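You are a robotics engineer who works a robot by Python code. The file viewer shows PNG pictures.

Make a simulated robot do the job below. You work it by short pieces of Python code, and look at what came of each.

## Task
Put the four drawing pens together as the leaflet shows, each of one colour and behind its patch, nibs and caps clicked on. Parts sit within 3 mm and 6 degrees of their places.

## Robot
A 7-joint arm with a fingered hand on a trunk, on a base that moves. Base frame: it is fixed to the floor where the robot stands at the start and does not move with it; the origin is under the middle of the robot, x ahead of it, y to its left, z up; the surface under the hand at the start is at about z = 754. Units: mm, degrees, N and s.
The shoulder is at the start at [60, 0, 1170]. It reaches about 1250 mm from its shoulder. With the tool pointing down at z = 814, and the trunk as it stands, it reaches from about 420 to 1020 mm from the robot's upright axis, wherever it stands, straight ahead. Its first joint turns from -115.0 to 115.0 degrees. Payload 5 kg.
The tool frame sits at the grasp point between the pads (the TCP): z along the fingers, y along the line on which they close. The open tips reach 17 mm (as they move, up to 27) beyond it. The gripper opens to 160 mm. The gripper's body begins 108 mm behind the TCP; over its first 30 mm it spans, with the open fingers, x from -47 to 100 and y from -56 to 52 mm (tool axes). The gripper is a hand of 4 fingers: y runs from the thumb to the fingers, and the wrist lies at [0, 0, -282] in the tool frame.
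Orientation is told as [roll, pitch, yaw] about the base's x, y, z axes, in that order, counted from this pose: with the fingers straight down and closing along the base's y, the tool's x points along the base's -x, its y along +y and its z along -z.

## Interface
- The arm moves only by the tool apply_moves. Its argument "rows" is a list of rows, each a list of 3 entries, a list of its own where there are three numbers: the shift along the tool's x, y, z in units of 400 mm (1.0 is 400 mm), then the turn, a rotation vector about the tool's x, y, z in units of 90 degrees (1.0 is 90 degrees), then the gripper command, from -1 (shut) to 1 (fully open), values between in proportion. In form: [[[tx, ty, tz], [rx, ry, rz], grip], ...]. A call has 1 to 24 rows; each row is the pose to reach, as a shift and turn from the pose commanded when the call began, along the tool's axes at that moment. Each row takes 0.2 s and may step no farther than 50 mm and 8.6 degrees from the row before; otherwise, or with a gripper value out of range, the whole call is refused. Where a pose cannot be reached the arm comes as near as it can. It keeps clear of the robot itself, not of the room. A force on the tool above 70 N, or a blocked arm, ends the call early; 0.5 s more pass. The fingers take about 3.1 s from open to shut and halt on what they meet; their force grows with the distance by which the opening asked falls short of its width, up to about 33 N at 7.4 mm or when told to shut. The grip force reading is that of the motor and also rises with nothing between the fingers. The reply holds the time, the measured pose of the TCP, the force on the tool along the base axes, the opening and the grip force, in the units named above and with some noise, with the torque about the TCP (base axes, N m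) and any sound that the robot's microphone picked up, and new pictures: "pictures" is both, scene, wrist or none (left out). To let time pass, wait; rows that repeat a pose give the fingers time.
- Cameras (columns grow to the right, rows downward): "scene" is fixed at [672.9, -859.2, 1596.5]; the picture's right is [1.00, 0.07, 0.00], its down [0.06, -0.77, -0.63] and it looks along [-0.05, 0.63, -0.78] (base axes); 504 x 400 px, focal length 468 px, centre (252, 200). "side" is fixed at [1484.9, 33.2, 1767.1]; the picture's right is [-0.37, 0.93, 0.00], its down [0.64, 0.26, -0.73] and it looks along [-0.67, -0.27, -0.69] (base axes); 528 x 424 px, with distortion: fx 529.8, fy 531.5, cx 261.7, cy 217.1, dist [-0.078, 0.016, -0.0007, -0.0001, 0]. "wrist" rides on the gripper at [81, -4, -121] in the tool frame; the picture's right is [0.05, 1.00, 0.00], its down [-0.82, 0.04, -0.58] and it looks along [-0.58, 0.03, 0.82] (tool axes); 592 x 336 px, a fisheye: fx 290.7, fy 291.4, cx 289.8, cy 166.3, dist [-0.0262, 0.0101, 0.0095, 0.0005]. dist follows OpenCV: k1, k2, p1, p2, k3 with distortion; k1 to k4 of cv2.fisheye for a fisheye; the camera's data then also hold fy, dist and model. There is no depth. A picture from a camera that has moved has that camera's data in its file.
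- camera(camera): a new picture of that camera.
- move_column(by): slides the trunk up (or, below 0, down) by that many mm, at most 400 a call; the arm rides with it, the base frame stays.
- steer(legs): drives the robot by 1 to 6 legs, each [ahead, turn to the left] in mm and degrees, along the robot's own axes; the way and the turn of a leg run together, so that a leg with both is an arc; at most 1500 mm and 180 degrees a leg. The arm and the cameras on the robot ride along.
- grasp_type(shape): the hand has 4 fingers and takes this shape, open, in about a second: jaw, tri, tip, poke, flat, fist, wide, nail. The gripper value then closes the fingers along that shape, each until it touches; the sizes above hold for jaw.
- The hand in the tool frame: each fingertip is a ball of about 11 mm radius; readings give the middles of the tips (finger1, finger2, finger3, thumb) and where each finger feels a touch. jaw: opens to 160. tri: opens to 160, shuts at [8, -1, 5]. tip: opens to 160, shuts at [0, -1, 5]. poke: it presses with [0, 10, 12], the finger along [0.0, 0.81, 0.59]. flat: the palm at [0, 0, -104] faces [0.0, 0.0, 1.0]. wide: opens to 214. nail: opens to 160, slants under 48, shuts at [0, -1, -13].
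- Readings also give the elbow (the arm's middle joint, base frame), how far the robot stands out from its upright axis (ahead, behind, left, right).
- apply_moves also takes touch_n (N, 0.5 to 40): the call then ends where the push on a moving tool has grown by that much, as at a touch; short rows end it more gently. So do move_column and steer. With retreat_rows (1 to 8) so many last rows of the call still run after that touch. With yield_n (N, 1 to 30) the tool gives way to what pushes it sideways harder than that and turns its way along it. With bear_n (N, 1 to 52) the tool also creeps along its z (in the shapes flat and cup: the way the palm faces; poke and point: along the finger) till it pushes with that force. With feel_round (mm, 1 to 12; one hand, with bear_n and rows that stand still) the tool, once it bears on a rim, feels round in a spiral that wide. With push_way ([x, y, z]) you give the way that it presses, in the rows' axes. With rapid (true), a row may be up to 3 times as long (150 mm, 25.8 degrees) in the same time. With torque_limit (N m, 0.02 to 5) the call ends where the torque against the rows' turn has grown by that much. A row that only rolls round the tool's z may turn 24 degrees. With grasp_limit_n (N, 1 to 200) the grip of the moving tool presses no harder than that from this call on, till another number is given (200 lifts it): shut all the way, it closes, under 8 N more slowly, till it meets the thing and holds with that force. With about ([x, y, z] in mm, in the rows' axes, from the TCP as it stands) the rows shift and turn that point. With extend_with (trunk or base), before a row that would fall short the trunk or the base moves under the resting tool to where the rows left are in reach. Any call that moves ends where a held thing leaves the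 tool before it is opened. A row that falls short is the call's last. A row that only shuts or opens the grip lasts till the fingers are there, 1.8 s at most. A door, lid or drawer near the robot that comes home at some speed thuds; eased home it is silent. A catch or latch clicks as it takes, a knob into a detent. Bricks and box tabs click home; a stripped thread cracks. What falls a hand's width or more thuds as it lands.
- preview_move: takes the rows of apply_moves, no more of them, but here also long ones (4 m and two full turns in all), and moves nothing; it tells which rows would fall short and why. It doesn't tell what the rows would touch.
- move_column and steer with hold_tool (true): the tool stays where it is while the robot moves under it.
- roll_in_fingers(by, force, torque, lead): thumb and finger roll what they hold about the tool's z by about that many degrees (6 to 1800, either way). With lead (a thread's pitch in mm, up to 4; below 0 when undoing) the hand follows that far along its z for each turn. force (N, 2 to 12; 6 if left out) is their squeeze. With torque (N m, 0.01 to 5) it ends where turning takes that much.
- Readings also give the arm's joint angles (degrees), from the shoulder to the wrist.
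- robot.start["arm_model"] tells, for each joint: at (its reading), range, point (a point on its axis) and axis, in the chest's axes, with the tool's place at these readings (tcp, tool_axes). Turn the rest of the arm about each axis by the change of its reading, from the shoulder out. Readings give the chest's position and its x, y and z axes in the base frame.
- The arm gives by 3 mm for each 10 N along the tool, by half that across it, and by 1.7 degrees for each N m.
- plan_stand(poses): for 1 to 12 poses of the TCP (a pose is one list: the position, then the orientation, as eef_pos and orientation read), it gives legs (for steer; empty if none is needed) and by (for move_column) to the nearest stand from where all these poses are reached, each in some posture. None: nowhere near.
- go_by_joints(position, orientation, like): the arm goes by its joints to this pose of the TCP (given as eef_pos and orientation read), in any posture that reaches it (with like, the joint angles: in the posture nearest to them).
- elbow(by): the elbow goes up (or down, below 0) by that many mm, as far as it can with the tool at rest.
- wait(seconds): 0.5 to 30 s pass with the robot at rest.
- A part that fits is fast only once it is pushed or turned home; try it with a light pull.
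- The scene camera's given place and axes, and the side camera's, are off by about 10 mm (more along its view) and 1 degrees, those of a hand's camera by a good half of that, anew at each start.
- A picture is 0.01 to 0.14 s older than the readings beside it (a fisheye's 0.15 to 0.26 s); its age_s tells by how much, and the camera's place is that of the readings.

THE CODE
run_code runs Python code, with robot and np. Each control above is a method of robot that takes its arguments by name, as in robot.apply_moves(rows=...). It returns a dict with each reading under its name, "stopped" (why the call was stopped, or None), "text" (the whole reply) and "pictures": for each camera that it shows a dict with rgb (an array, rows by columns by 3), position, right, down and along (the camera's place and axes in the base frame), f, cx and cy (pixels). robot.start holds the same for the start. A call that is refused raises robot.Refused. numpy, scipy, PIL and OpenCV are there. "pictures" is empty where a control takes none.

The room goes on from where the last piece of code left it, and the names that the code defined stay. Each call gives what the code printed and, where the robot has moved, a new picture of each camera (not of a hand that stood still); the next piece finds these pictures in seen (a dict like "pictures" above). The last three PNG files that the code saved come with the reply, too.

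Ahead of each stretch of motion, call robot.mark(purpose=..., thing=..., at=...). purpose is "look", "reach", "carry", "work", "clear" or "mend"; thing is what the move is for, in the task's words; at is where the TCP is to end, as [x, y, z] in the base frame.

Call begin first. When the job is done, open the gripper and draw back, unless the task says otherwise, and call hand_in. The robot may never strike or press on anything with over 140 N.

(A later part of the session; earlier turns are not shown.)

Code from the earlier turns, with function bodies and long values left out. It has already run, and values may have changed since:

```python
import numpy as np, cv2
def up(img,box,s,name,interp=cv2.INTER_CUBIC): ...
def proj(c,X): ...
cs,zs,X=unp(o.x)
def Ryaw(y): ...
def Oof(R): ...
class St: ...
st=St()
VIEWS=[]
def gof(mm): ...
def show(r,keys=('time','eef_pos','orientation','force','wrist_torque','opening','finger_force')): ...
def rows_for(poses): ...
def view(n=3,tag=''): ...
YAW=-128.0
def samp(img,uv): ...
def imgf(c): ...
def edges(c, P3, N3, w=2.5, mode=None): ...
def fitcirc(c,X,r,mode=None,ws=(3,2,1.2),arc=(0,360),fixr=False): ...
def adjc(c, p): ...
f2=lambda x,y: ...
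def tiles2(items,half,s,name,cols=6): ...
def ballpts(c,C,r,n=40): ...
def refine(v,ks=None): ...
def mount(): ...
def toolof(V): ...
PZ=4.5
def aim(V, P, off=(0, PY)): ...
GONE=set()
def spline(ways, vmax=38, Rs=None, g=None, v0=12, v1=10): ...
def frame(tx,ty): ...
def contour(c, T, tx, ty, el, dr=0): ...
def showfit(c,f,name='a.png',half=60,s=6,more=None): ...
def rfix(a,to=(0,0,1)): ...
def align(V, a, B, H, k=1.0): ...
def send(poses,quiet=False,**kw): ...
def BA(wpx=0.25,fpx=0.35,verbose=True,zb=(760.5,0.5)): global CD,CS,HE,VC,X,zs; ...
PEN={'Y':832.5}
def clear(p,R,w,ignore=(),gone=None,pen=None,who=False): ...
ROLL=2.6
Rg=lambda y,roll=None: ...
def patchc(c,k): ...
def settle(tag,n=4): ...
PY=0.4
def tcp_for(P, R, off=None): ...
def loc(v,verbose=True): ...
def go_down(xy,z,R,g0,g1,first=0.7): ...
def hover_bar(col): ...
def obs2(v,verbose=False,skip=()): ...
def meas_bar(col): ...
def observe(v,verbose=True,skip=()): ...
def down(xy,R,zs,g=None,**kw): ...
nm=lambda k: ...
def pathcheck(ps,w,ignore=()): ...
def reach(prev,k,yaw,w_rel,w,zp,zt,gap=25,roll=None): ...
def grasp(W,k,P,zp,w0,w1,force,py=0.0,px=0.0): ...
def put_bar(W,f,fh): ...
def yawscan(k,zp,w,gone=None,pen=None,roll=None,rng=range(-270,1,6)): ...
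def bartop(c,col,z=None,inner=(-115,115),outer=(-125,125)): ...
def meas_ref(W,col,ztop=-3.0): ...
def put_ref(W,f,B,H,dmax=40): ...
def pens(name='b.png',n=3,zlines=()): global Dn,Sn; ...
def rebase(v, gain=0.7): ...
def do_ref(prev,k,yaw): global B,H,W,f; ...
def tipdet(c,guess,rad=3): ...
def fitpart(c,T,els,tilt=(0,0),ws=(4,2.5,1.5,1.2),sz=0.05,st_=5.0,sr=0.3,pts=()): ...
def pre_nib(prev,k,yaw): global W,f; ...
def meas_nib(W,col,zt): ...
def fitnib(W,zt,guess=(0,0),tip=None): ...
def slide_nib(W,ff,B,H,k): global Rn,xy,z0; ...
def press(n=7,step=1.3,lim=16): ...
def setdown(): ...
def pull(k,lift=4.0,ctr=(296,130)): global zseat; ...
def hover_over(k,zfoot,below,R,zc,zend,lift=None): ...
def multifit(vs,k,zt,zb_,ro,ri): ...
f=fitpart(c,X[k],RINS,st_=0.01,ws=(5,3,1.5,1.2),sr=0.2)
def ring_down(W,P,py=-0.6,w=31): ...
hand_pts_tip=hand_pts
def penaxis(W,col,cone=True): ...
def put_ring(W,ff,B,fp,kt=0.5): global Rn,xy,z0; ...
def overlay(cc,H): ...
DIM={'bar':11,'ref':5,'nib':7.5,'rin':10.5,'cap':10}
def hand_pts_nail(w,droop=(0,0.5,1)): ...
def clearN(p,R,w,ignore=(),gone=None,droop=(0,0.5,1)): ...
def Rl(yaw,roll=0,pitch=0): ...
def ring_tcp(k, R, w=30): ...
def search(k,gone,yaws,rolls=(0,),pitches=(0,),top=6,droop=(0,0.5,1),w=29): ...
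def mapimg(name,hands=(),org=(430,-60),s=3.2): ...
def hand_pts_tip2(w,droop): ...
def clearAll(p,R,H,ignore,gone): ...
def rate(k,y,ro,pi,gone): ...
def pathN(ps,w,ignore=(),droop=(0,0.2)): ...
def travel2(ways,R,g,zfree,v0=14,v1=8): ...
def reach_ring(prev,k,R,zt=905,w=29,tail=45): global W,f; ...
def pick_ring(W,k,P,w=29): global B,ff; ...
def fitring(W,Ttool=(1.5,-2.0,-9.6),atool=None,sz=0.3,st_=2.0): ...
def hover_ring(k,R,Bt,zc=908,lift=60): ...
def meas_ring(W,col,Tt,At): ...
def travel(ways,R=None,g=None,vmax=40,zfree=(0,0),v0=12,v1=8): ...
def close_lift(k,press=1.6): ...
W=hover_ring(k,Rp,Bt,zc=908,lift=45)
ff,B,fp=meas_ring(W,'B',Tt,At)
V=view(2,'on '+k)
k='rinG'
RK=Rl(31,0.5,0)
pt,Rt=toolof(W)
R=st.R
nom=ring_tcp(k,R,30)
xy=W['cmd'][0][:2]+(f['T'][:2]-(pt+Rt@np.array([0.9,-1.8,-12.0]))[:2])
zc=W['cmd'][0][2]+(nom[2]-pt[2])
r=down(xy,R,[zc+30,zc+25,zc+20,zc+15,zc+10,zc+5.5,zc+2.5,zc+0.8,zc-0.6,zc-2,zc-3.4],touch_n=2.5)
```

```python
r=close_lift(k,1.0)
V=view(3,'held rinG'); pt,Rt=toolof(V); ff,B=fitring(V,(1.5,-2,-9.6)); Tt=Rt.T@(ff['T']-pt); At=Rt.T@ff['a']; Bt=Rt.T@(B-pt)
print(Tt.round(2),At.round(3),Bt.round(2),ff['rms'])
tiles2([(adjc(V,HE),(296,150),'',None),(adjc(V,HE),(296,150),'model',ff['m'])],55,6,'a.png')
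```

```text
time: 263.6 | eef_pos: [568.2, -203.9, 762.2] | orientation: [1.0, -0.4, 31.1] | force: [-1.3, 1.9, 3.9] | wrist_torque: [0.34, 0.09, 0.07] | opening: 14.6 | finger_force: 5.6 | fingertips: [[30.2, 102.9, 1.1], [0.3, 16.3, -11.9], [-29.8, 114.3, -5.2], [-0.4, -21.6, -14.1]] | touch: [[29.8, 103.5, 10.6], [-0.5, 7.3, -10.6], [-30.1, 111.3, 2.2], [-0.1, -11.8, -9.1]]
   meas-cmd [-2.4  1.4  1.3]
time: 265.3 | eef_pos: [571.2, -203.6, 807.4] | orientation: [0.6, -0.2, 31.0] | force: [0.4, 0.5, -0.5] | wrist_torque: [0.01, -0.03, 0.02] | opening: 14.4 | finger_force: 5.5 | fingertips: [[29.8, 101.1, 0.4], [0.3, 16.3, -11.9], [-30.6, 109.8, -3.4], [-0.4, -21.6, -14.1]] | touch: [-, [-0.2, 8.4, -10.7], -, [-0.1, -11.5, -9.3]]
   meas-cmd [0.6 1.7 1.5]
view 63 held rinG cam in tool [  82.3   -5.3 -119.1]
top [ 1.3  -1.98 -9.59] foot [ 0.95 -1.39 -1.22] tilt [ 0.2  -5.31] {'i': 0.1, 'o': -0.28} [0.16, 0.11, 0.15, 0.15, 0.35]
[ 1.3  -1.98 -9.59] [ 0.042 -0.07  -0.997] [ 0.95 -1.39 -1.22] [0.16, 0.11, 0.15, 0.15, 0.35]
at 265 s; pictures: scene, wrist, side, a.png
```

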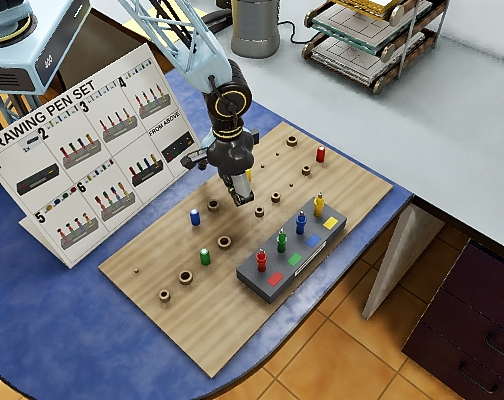

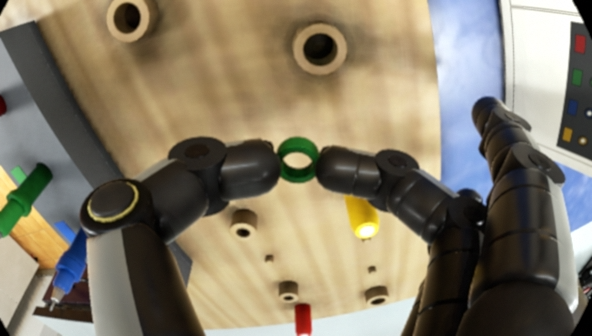

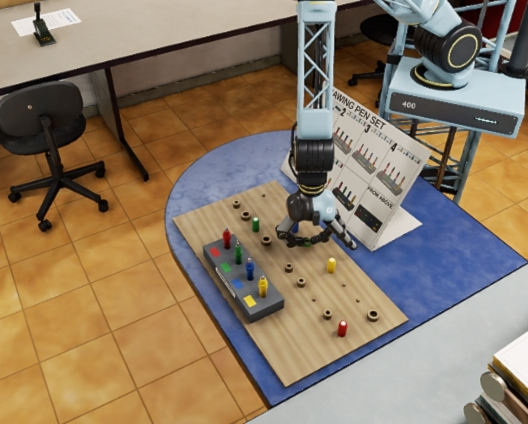

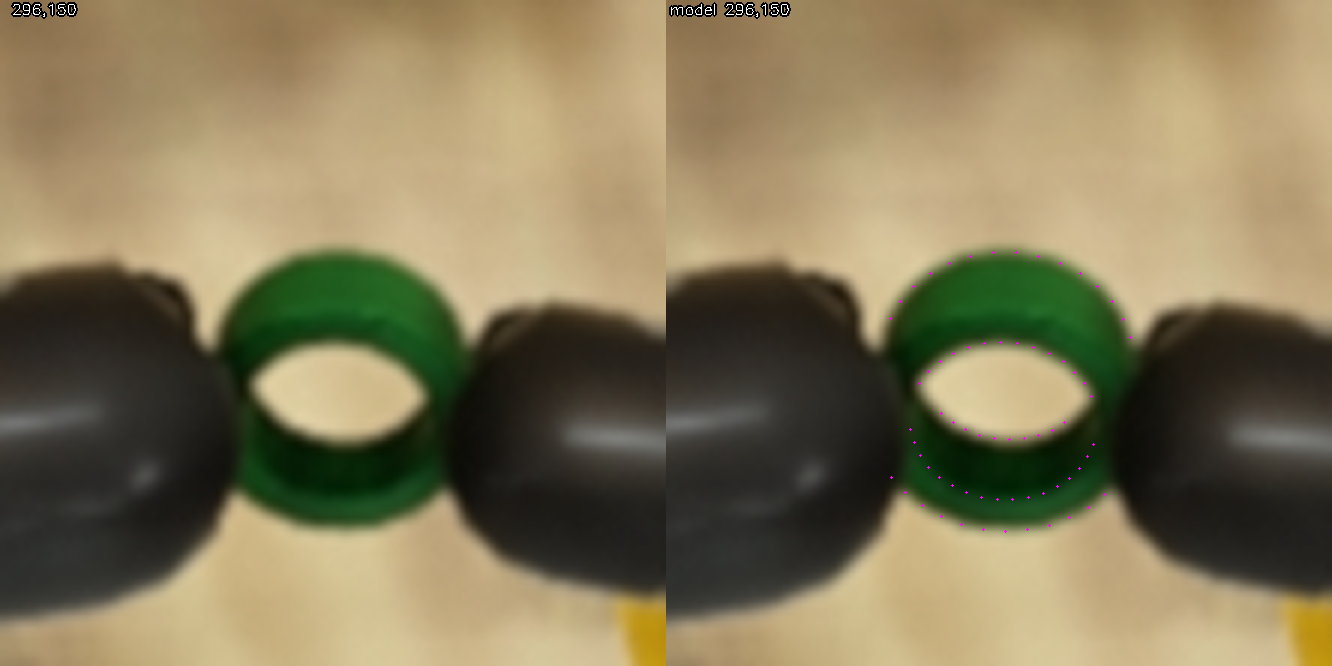

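```python
print(YAW, st.r['joints'] if 'joints' in st.r else [kk for kk in st.r.keys()])
done=False
for lift in (45,35,30,25,20):
    try:
        h=X['hG']; R=Rl(YAW,0.5,0); ph=np.array([h[0],h[1],884.0])-R@Bt+[1.0,-0.7,0]
        ps=travel([[*st.p[:2],908],[*ph[:2],908],ph],R,zfree=(lift,8),v0=16)
        d=pathN(ps,16,(k,),(0.8,1,1.15)); print(lift,len(ps),d)
        if d[0]>3: done=True; break
    except ValueError as e: print(lift,e)
if done:
    pv=robot.preview_move(rows=rows_for(ps)); print(pv['text'][:400])
```

```text
-128.0 ['stopped', 'text', 'time', 'eef_pos', 'orientation', 'force', 'wrist_torque', 'opening', 'finger_force', 'shape', 'fingertips', 'touch', 'joint angles', 'elbow', "joints allow a turn about the tool's z of", 'trunk travel left (down, up)', 'robot x, y, heading', 'stands out', 'chest position', 'chest axes', 'pictures']
45 22 (14.5, 'penG', [686.0, -348.0, 883.0])
every row is in reach
fingertips at the last pose, as now bent (base frame): [[784.0, -387.0, 883.0], [698.0, -358.0, 895.0], [754.0, -439.0, 887.0], [668.0, -335.0, 897.0]]
at 265 s; pictures: scene, wrist, side
```

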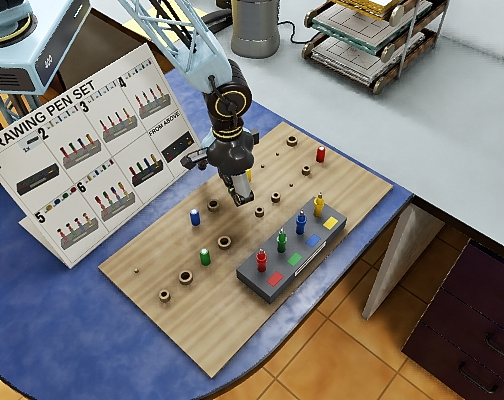

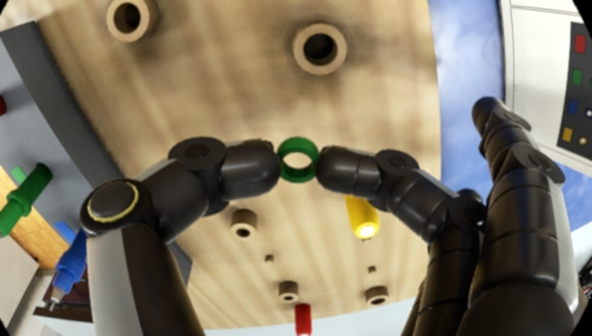

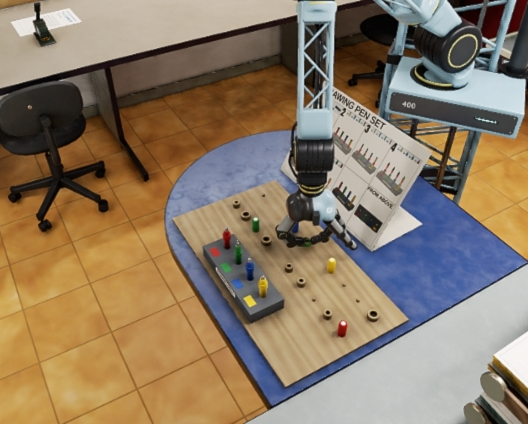

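```python
W=hover_ring(k,Rl(YAW,0.5,0),Bt,zc=908,lift=45)
ff,B,fp=meas_ring(W,'G',Tt,At)
```

```text
rows 22 clearance (14.5, 'penG', [686.0, -348.0, 883.0])
time: 270.2 | eef_pos: [686.1, -349.0, 883.7] | orientation: [0.7, 0.2, -127.9] | force: [0.7, -0.3, 0.0] | wrist_torque: [-0.03, 0.02, 0.01] | opening: 12.6 | finger_force: 5.3 | fingertips: [[29.8, 99.4, 1.3], [-0.2, 16.9, -10.7], [-30.6, 109.8, -3.4], [-0.1, -20.9, -13.9]] | touch: [-, [0.7, 9.4, -7.8], -, [-0.5, -10.5, -10.4]]
   meas-cmd [-0.  -0.7  0.9]
view 64 hover rinG cam in tool [  80.4   -3.3 -118.6]
marks ['capB', 'pG']
loc 2 marks corr [0.15 0.86 0.15 0.01 0.03 0.02] tool-cmd [-1.14 -1.05  0.52]
top [ 1.88 -1.15 -9.57] foot [ 1.56 -2.   -1.22] tilt [ 5.27 -1.51] {'i': -0.13, 'o': -0.37} [0.31, 0.16, 0.24, 0.15, 0.25]
sleeve top-hole [ 0.42  0.54 59.68] [ 0.87 -0.02] {'b': -0.11, 'cone': -0.11, 'fl': -0.23, 'fn': 0.01, 'sl': -0.71} [0.07, 0.09, 0.08, 0.16, 0.17, 0.14, 0.32, 0.42] axis at holder [-0.48  0.55 -0.01] target-foot [  0.68   1.42 -26.91]
at 271 s; pictures: scene, wrist, side, a.png
```

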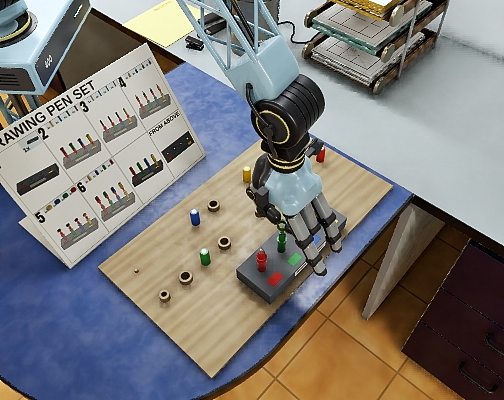

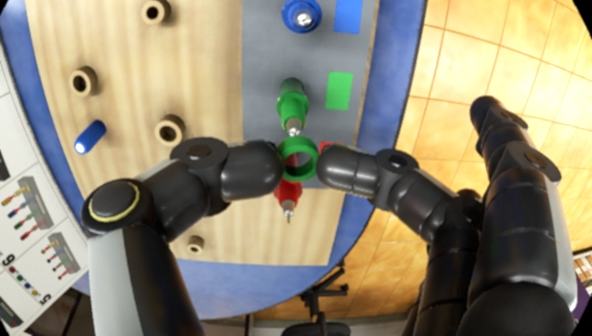

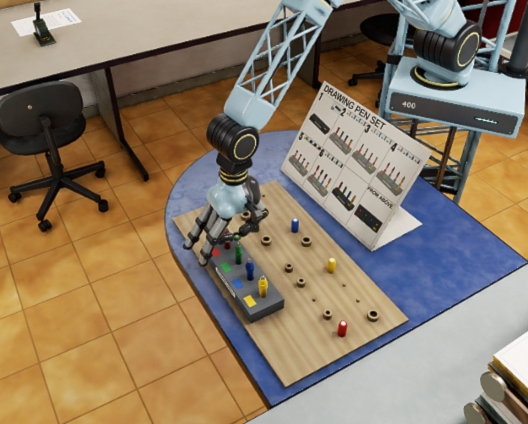

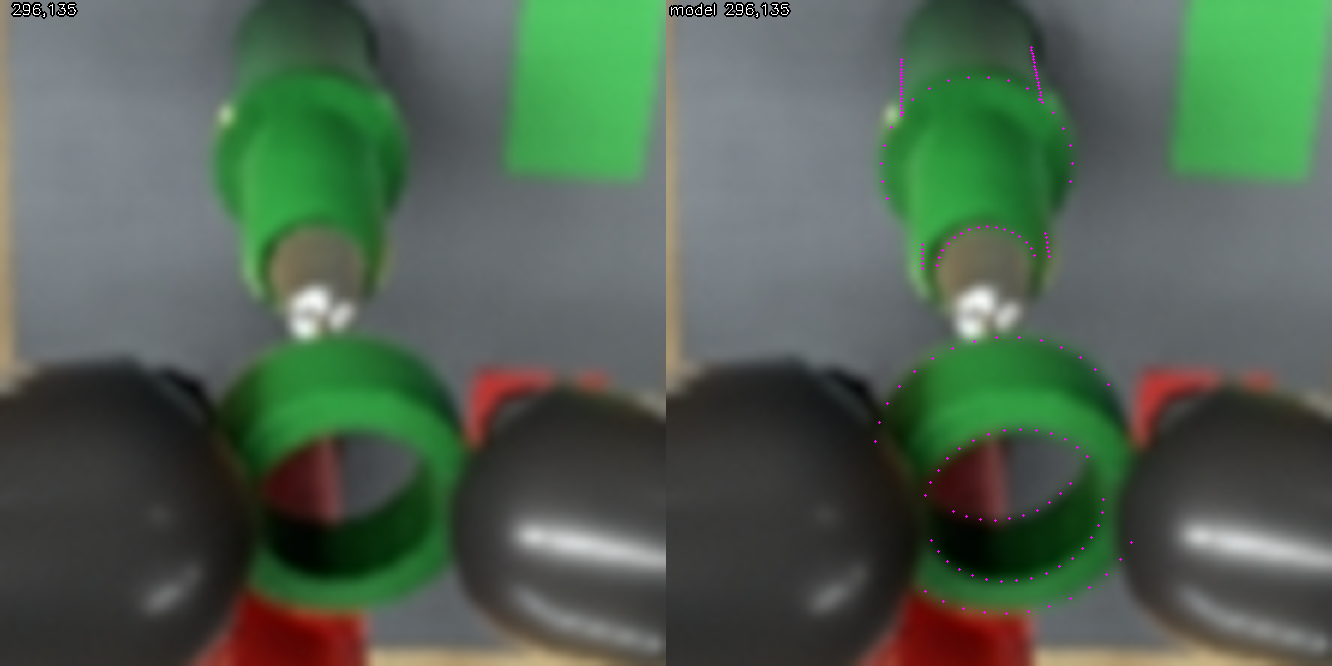

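```python
pt,Rt=toolof(W)
Tt2=Rt.T@(ff['T']-pt); At2=Rt.T@ff['a']
ff2,B2=fitring(W,Tt2,At2)
V=view(3,'again'); 
V2=dict(V); 
for key in ('position','right','down','along','eef','ori','corr'): 
    if key in W: V2[key]=W[key]
print([kk for kk in W.keys()])
tiles2([(adjc(W,HE),(296,155),'',None),(adjc(W,HE),(296,155),'model',ff2['m']),(adjc(V,HE),(296,155),'now',None)],36,7,'a.png')
```

```text
top [ 1.87 -1.15 -9.56] foot [ 1.55 -2.01 -1.21] tilt [ 5.3  -1.55] {'i': -0.13, 'o': -0.37} [0.31, 0.16, 0.23, 0.15, 0.25]
view 65 again cam in tool [  80.4   -3.3 -118.6]
['position', 'right', 'down', 'along', 'f', 'cx', 'cy', 'fy', 'dist', 'model', 'age_s', 'rgb', 'f32', 'sd', 'tag', 'eef', 'ori', 'cmd', 'tips']
at 271 s; pictures: a.png
```

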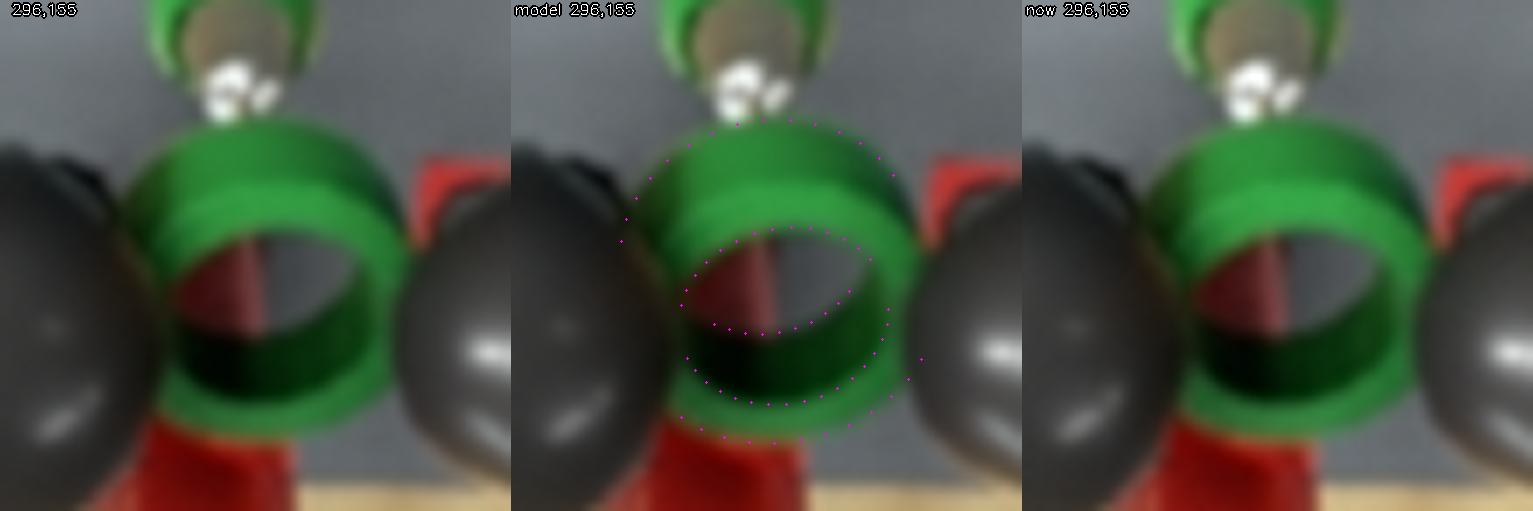

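```python
d=put_ring(W,ff2,B2,fp,kt=0.85)
```

```text
[   4.9    1.7 -127.9] [0.7 1.4] 856.4018461213741
time: 274.1 | eef_pos: [687.1, -346.9, 835.7] | orientation: [4.5, 1.6, -127.9] | force: [-0.2, -0.1, 2.5] | wrist_torque: [0.0, 0.04, 0.01] | opening: 13.4 | finger_force: 4.8 | fingertips: [[29.8, 99.4, 1.3], [0.4, 15.8, -11.9], [-30.6, 109.8, -3.4], [-0.1, -20.9, -13.9]] | touch: [-, [0.5, 8.7, -8.0], -, [-0.1, -11.1, -9.6]] | stopped in row 14: the force on the tool changed by as much as was asked; the commanded pose now lies on the row's line, as far along as the tool got
   meas-cmd [0.3 0.  0. ]
depth 20.701846121374047
at 274 s; pictures: scene, wrist, side
```

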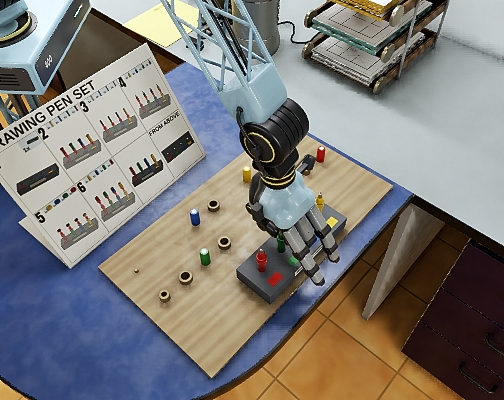

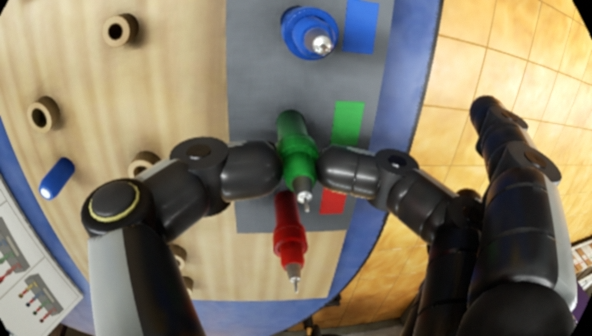

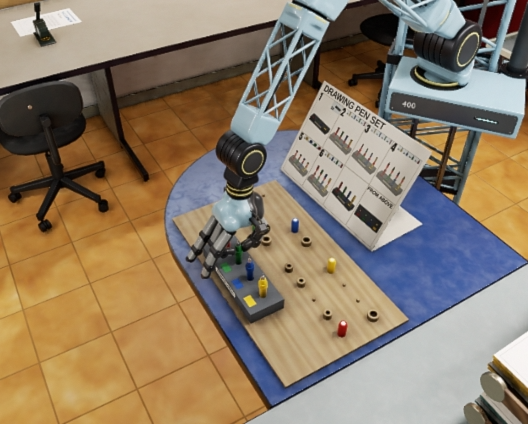

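```python
V=view(3,'ring G seated')
tiles2([(adjc(V,HE),(296,160),'',None)],55,7,'a.png')
```

```text
view 66 ring G seated cam in tool [  80.5   -4.8 -119.7]
at 274 s; pictures: a.png
```

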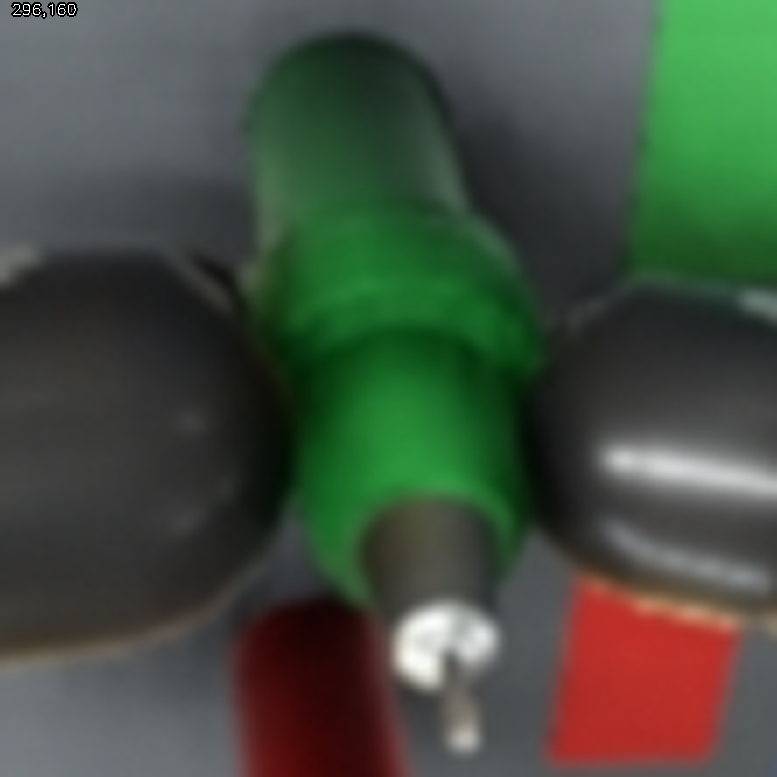

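```python
hand_pts=hand_pts_tip
print(ROLL,PY,PZ,DIM,GONE,PEN)
for c_ in 'GBYR':
    print(c_, X['cap'+c_].round(1), yawscan('cap'+c_,790,32,roll=3.0,rng=range(-218,-20,6)))
print(st.r['joint angles'], st.r["joints allow a turn about the tool's z of"])
```

```text
2.6 0.4 4.5 {'bar': 11, 'ref': 5, 'nib': 7.5, 'rin': 10.5, 'cap': 10} {'refR', 'barR', 'hB', 'rinR', 'hY', 'refY', 'refB', 'nibY', 'barG', 'hG', 'rinG', 'hR', 'barB', 'rinB', 'rinY', 'barY', 'nibB', 'nibG', 'refG', 'nibR'} {'Y': 875, 'G': 875, 'B': 875, 'R': 875}
G [ 529.  -363.2  802.9] -218:5 -212:5 -206:6 -200:4 -194:6 -188:10 -182:13 -176:15 -170:18 -164:21 -158:19 -152:9 -146:0 -140:-9 -134:-12 -128:-12 -122:-12 -116:-12 -110:-12 -104:-8 -98:-12 -92:-12 -86:-12 -80:-12 -74:-12 -68:-8 -62:-5 -56:3 -50:5 -44:5 -38:4 -32:5 -26:5
B [ 492.9 -264.1  802.9] -218:5 -212:5 -206:6 -200:7 -194:7 -188:-2 -182:-10 -176:-12 -170:-9 -164:1 -158:5 -152:-6 -146:-12 -140:-12 -134:-5 -128:4 -122:5 -116:4 -110:4 -104:4 -98:5 -92:10 -86:18 -80:18 -74:16 -68:14 -62:12 -56:10 -50:9 -44:9 -38:9 -32:9 -26:9
Y [ 596.2 -132.5  802.9] -218:15 -212:8 -206:5 -200:4 -194:4 -188:7 -182:4 -176:4 -170:5 -164:11 -158:7 -152:4 -146:4 -140:4 -134:5 -128:10 -122:7 -116:4 -110:4 -104:4 -98:7 -92:13 -86:21 -80:29 -74:30 -68:25 -62:22 -56:23 -50:28 -44:35 -38:44 -32:38 -26:36
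R [770.  -56.1 802.9] -218:10 -212:11 -206:11 -200:13 -194:14 -188:17 -182:19 -176:15 -170:15 -164:22 -158:29 -152:32 -146:33 -140:31 -134:30 -128:30 -122:30 -116:31 -110:33 -104:30 -98:27 -92:24 -86:21 -80:18 -74:16 -68:13 -62:11 -56:9 -50:8 -44:7 -38:7 -32:7 -26:8
[29.5, 47.8, 0.2, 98.2, 1.5, 29.2, 7.3] [210.0, -230.0]
at 274 s; pictures: none, as the robot has not moved
```

```python
robot.mark(purpose='clear',thing='green ring',at=[float(st.p[0]),float(st.p[1]),905])
p=st.p.copy(); R=st.R
r=send([(p,R,gof(30))],quiet=True)
r=send([(p+[0,0,dz],R,gof(30)) for dz in (5,15,30,48,62,70)])
k='capG'; Rk=Rg(-164,3.0)
robot.mark(purpose='reach',thing=nm(k),at=[float(a) for a in tcp_for([*X[k][:2],790],Rk)])
r=robot.grasp_type(shape='tip'); st.g=1.0; st.r=r; show(r)
ph=tcp_for([*X[k][:2],X[k][2]+25],Rk)
ps=travel([[*(0.45*st.p[:2]+0.55*ph[:2]),st.p[2]],[*ph[:2],ph[2]+30],ph],Rk,gof(34),vmax=20)
print(len(ps),[ (clear(p_,R_,(g_+1)*80,who=True)) for p_,R_,g_ in ps], nm(k))
```

```text
time: 277.5 | eef_pos: [687.0, -344.9, 904.1] | orientation: [4.6, 1.6, -128.0] | force: [-0.7, 0.3, -0.5] | wrist_torque: [-0.01, -0.02, -0.05] | opening: 30.5 | finger_force: 0.0 | fingertips: [[29.5, 123.0, -13.0], [0.3, 24.7, -12.0], [-29.4, 124.9, -15.1], [0.2, -28.1, -13.6]]
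   meas-cmd [ 0.2  2.  -1.6]
time: 278.4 | eef_pos: [687.2, -345.0, 904.2] | orientation: [4.6, 1.6, -128.0] | force: [0.1, -0.5, 0.2] | wrist_torque: [0.02, 0.02, 0.01] | opening: 159.8 | finger_force: 0.0 | fingertips: [[29.5, 123.0, -13.0], [-0.7, 87.6, 7.1], [-29.4, 124.9, -15.1], [-0.2, -90.4, 4.7]]
11 [(65.2, 'penG'), (51.4, 'penR'), (30.3, 'penR'), (19.1, 'penR'), (15.9, 'penR'), (12.0, 'penR'), (16.3, 'penR'), (31.3, 'penR'), (43.5, 'capG'), (26.2, 'capG'), (18.8, 'capG')] green cap
at 278 s; pictures: scene, wrist, side
```

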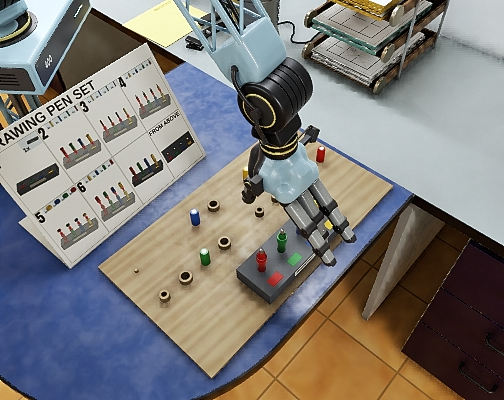

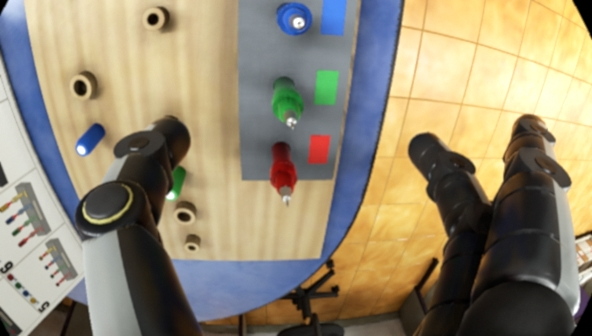

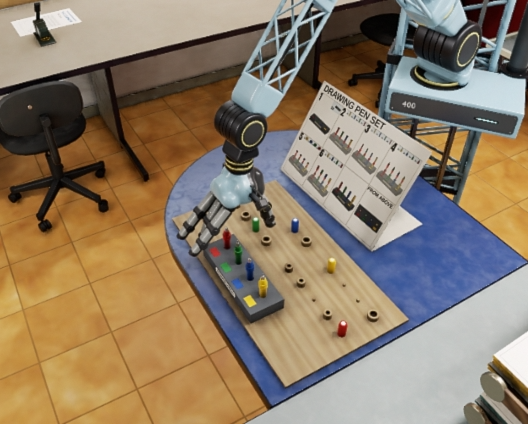

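```python
ps=travel([[*(0.3*st.p[:2]+0.7*ph[:2]),st.p[2]],[*ph[:2],ph[2]+30],ph],Rk,gof(34),vmax=18)
print(len(ps),[ min(clear(p_,R_,min(160,(g_+1)*80+lag),who=True) for lag in (0,25,50)) for p_,R_,g_ in ps])
assert min(min(clear(p_,R_,min(160,(g_+1)*80+lag)) for lag in (0,25,50)) for p_,R_,g_ in ps)>9
send(ps); V=settle('pre '+k); obs2(len(VIEWS)-1); W=loc(len(VIEWS)-1)
c=adjc(W,HE); uv=proj(c,X[k]-[0,0,15])[0]
tiles2([(c,tuple(uv),'',None)],45,9,'a.png')
print(fitcirc(c,X[k],5.3,mode=(-1,-1,-1)))
```

```text
13 [(66.4, 'penG'), (54.6, 'penG'), (37.8, 'penR'), (23.7, 'penR'), (19.0, 'penR'), (21.3, 'penR'), (18.7, 'penR'), (18.3, 'penR'), (26.7, 'penR'), (39.1, 'penR'), (40.6, 'capG'), (25.5, 'capG'), (18.8, 'capG')]
time: 281.6 | eef_pos: [528.0, -362.3, 831.7] | orientation: [2.9, 0.4, -163.9] | force: [1.0, 0.1, -0.3] | wrist_torque: [0.0, 0.02, 0.02] | opening: 36.7 | finger_force: 0.1 | fingertips: [[29.6, 119.9, -10.3], [-0.7, 26.1, 7.0], [-30.6, 124.0, -14.5], [0.4, -32.4, 3.5]]
   meas-cmd [-0.8  0.3 -0.7]
view 67 pre capG cam in tool [  80.1   -5.  -118.7]
marks ['capG', 'capB']
loc 2 marks corr [ 0.61  0.2   0.62  0.01  0.   -0.02] tool-cmd [-1.61  1.21 -0.59]
{'X': array([ 529.09425461, -363.21711423,  802.88041216]), 'r': np.float64(5.112464887635655), 'uv': array([299.89323101, 125.33834078]), 'e': array([[303.04913251, 117.63875979],
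       [301.90123708, 117.382746  ],
       [300.72209545, 117.21626424],
       [299.51846712, 117.20256695],
       [298.3254756 , 117.39115172],
       [297.1561165 , 117.6817707 ],
       [296.0612951 , 118.16622837],
       [295.00433622, 118.69730295],
       [293.97122715, 119.27192319],
       [293.04873007, 119.99682957],
       [292.32539265, 120.89641182],
       [291.73440637, 121.8584724 ],
       [291.35906145, 122.89708422],
       [291.09097646, 123.93411301],
       [290.89100978, 124.96887219],
       [290.91170012, 126.01172921],
       [291.13774219, 127.01805734],
       [291.42378536, 127.99813928],
       [291.75161456, 128.98612479],
       [292.27550175, 129.90565872],
       [292.99791479, 130.69772984],
       [293.81165302, 131.4166944 ],
       [294.72188938, 132.04171051],
       [295.7264349 , 132.54155911],
       [296.80217152, 132.91168708],
       [297.93363265, 133.11269324],
       [299.08672281, 133.17257721],
       [300.24476731, 133.15828216],
       [301.40729464, 133.06218502],
       [302.54344887, 132.7898968 ],
       [303.60743799, 132.32209689],
       [304.62103429, 131.78437294],
       [305.61852678, 131.22489503],
       [306.4998134 , 130.51120105],
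       [307.24481763, 129.67550967],
       [307.80885007, 128.73064592],
       [308.34593027, 127.79146705],
       [308.69033675, 126.7787764 ],
       [308.84633271, 125.73466005],
       [308.86143694, 124.69258515],
       [308.77552987, 123.65788766],
       [308.56379935, 122.63264401],
       [308.15467267, 121.65790878],
       [307.55774926, 120.77348731],
       [306.90517962, 119.90995821],
       [306.06899541, 119.19278724],
       [305.1142691 , 118.61399307],
       [304.10572299, 118.09099303]]), 'rms': np.float64(0.03702521599199396), 'n': np.int64(48)}
at 282 s; pictures: scene, wrist, side, a.png
```

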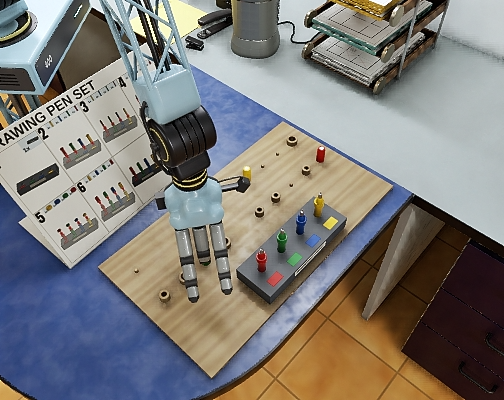

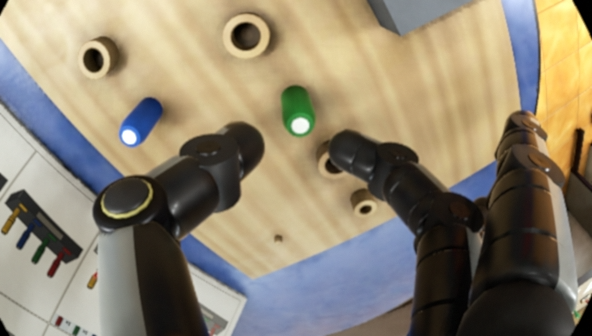

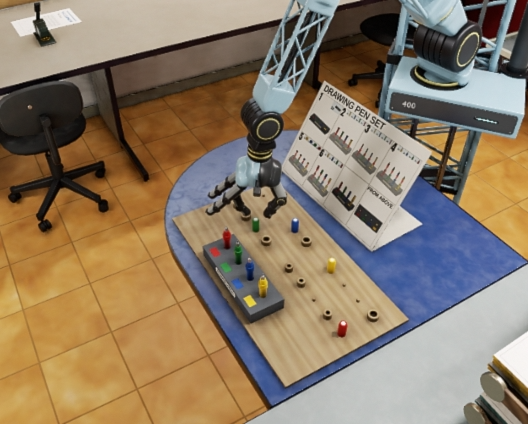

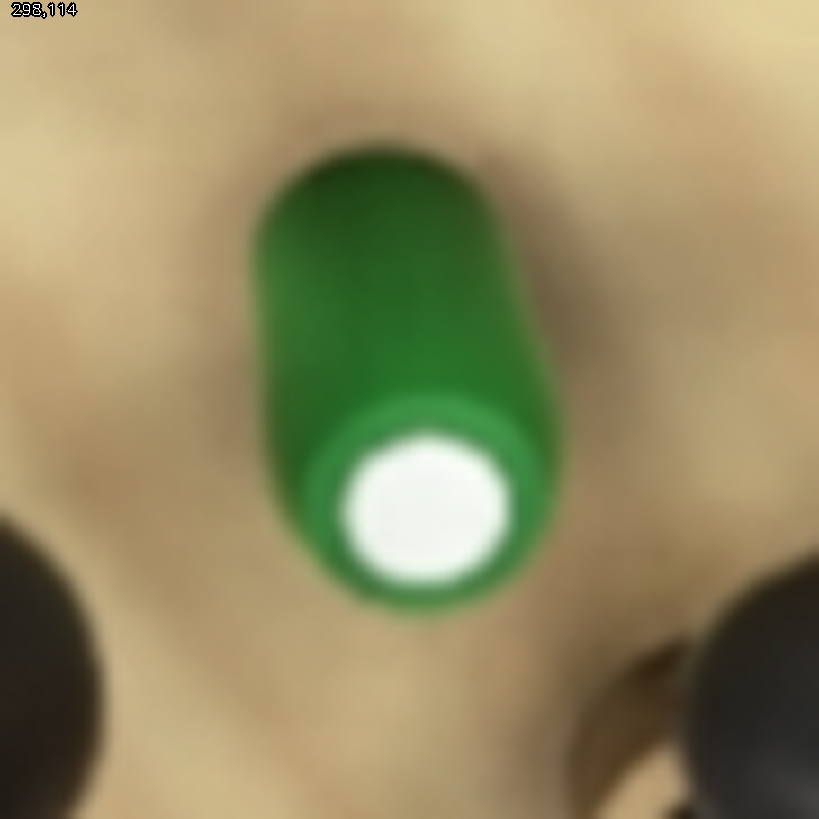

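```python
CAPE=[('dot',('c',0,5.1,(-180,180),(-1,-1,-1))),('s',('s',12,36,9.4,1,None)),('s',('s',12,36,9.4,-1,None)),('foot',('c',40.4,9.4,(-70,70),None)),('top',('c',0.3,7.3,(125,235),None))]
f=fitpart(c,X[k],CAPE,st_=0.05,sr=2.0,ws=(3,2,1.5,1.2))
print(f['T']-X[k],f['tilt'],f['dr'],f['rms'])
extra=np.vstack([proj(c,contour(c,f['T'],0,0,('c',d,9.3,(60,300),None))[0]) for d in (7,)])
tiles2([(c,tuple(uv),'',np.vstack([f['m'],extra]))],35,12,'a.png')
```

```text
[ 0.06776153  0.0468182  -0.00070666] [ 0.01201077 -0.39985831] {'dot': 0.02, 'foot': 0.22, 's': -0.03, 'top': 0.18} [0.06, 0.1, 0.13, 0.11, 0.04]
at 282 s; pictures: a.png
```

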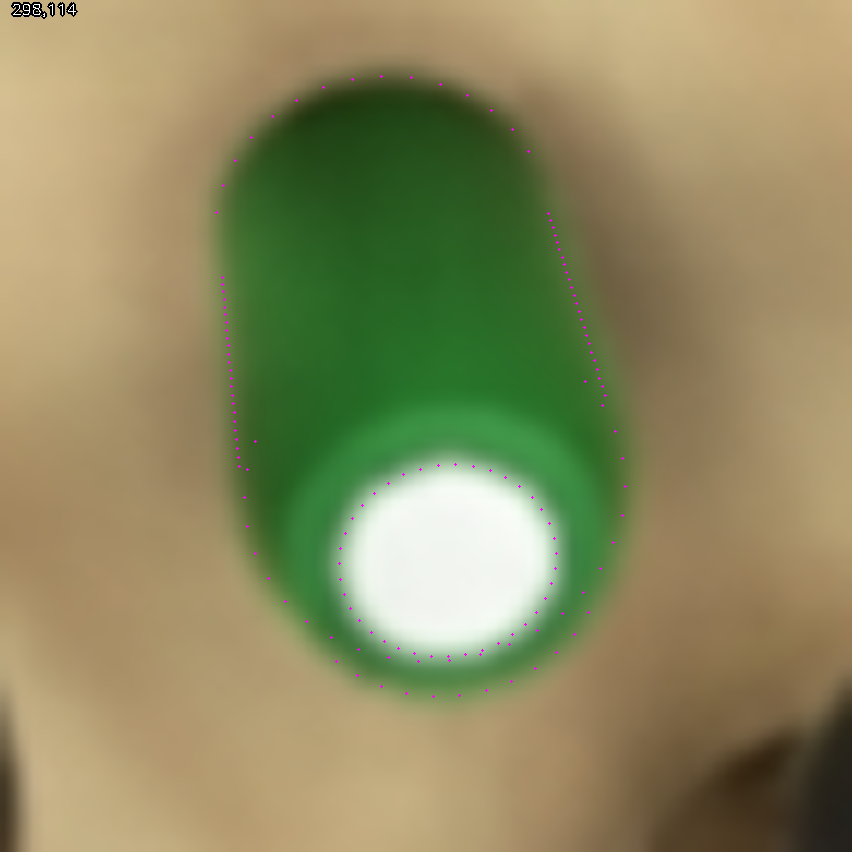

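```python
CAPE=[('dot',('c',0,5.12,(-180,180),(-1,-1,-1))),('s',('s',12,36,9.37,1,None)),('s',('s',12,36,9.37,-1,None)),('foot',('c',40.6,9.5,(-70,70),None)),('top',('c',0.3,7.48,(125,235),None))]
r=grasp(W,k,f['T'],788,34,30,18,py=0.0,px=0.4)
print(r['opening'],r['finger_force'])
```

```text
correction [  1.4  -1.7 -39.3] clearance (19.8, 'colbarY')
time: 284.7 | eef_pos: [528.6, -364.2, 790.6] | orientation: [2.9, 0.4, -163.9] | force: [-1.0, -0.1, -0.3] | wrist_torque: [-0.03, -0.03, 0.01] | opening: 16.9 | finger_force: 18.2 | fingertips: [[29.9, 109.0, -1.7], [0.0, 16.8, 4.9], [-30.0, 111.8, -6.0], [-0.1, -20.2, 2.9]] | touch: [-, [0.1, 9.4, 4.7], -, [0.4, -10.1, 3.5]]
   meas-cmd [-1.6  0.1 -2.5]
16.9 18.2
at 285 s; pictures: scene, wrist, side
```

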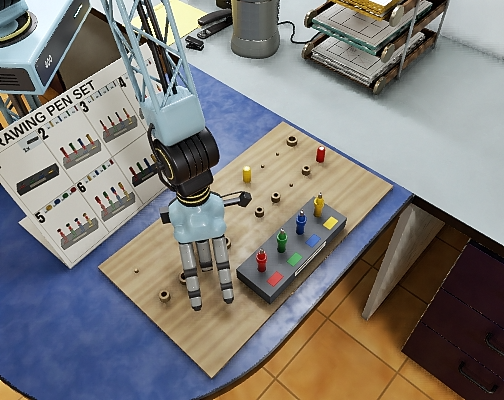

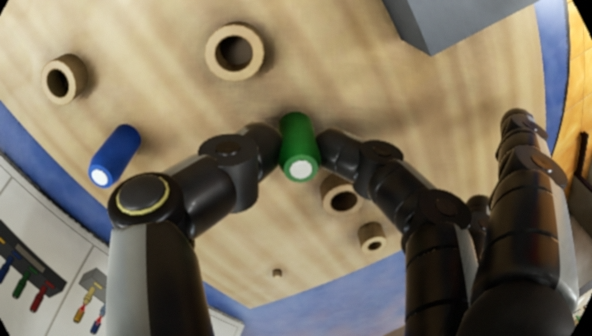

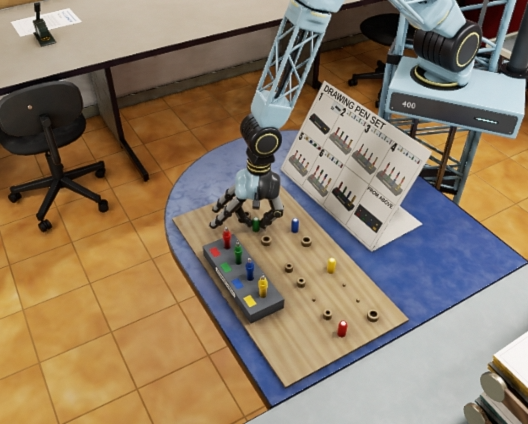

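```python
CAPH=[('dot',('c',0,5.12,(-180,180),(-1,-1,-1))),('s',('s',26,38,9.37,1,None)),('s',('s',26,38,9.37,-1,None)),('foot',('c',40.6,9.5,(-70,70),None)),('top',('c',0.3,7.48,(125,235),None))]
def fitcap(W,Tt,At=None,els=None,sz=0.3,st_=1.0,ws=(4,2.5,1.5,1.2)):
    c=adjc(W,HE); pt,Rt=toolof(W); T=pt+Rt@np.array(Tt)
    a=np.array([0,0,1.0]) if At is None else Rt@At; tl=np.degrees(np.arctan(a[:2]/a[2]))
    f=fitpart(c,T,CAPH if els is None else els,tilt=tl,ws=ws,sr=0.05,st_=st_,sz=sz); B=f['T']-40.6*f['a']
    f['Tt']=Rt.T@(f['T']-pt); f['At']=Rt.T@f['a']; f['Bt']=Rt.T@(B-pt); f['B']=B
    print('top',f['Tt'].round(2),'foot',f['Bt'].round(2),'tilt',f['tilt'].round(2),f['dr'],f['rms']); return f
V=view(3,'pinch '+k); obs2(len(VIEWS)-1); W=loc(len(VIEWS)-1); pt,Rt=toolof(W)
print(Rt.T@(X[k]-pt))
fc=fitcap(W,Rt.T@(X[k]-pt),sz=0.1)
c=adjc(W,HE); tiles2([(c,(298,148),'',None),(c,(298,148),'model',fc['m'])],45,7,'a.png')
```

```text
view 68 pinch capG cam in tool [  82.6   -4.8 -121. ]
marks ['capB']
loc 1 marks corr [-0.23 -0.22  1.01  0.01  0.02  0.  ] tool-cmd [-0.8   1.02  0.15]
[-0.32372903  0.35361257 -9.6435061 ]
top [-0.98 -0.06 -9.69] foot [-0.58 -1.98 30.86] tilt [-0.91  0.03] {'dot': 0.04, 'foot': 0.02, 's': -0.13, 'top': 0.12} [0.08, 0.03, 0.07, 0.1, 0.08]
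at 285 s; pictures: a.png
```

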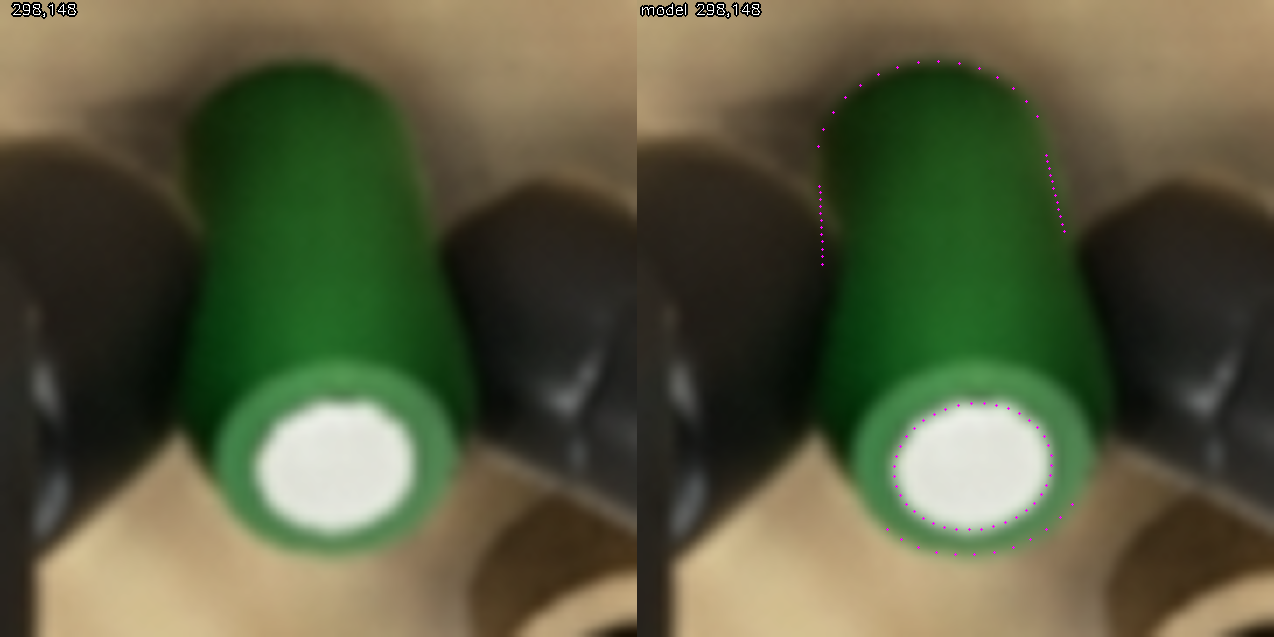

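```python
def carry_cap(k,Bt,zc=934,zfoot=888,lift=45,roll=3.0,go=True):
    global hand_pts
    h=X['h'+k[3]]; R=Rg(YAW,roll); ph=np.array([h[0],h[1],zfoot])-R@Bt+[1.0,-0.7,0]
    p=st.p.copy(); R0=st.R.copy()
    first=[(p+[0,0,dz],R0,-1) for dz in (4,13,26)]
    st.p=first[-1][0]
    try: ps=first+travel([[*p[:2],zc],[*ph[:2],zc],ph],R,zfree=(lift,8),v0=28)
    finally: st.p=p
    hand_pts=lambda w:np.vstack([hand_pts_tip(w),[[Bt[0],Bt[1],z,10] for z in (Bt[2]-7,Bt[2]-17,Bt[2]-27)]])
    try: d=pathcheck(ps,18,(k,))
    finally: hand_pts=hand_pts_tip
    print('rows',len(ps),'clearance',d); assert d[0]>6 and len(ps)<=24
    if not go: return ps
    robot.mark(purpose='carry',thing=nm(k),at=[float(ph[0]),float(ph[1]),874])
    send(ps); V=settle('hover '+k); v=len(VIEWS)-1; obs2(v); return rebase(v)
W=carry_cap(k,fc['Bt'])
c=adjc(W,HE); tiles2([(c,(298,125),'',None)],70,6,'a.png')
```

```text
rows 13 clearance (10.0, 'penG', [686.0, -346.0, 919.0])
time: 287.9 | eef_pos: [686.0, -346.4, 917.2] | orientation: [2.9, 0.4, -127.9] | force: [-1.0, 0.3, 0.2] | wrist_torque: [-0.04, -0.06, -0.01] | opening: 16.9 | finger_force: 17.6 | fingertips: [[29.8, 101.3, 3.2], [0.0, 16.8, 4.9], [-30.1, 98.1, 3.3], [-0.1, -20.2, 2.9]] | touch: [-, [0.6, 9.0, 4.3], -, [-0.2, -10.0, 4.1]]
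   meas-cmd [-0.3  0.1 -1.7]
view 69 hover capG cam in tool [  81.3   -3.9 -121.2]
marks ['capB', 'pG']
loc 2 marks corr [ 0.15  1.02 -0.03  0.03  0.   -0.  ] tool-cmd [0.06 0.78 0.16]
at 288 s; pictures: scene, wrist, side, a.png
```

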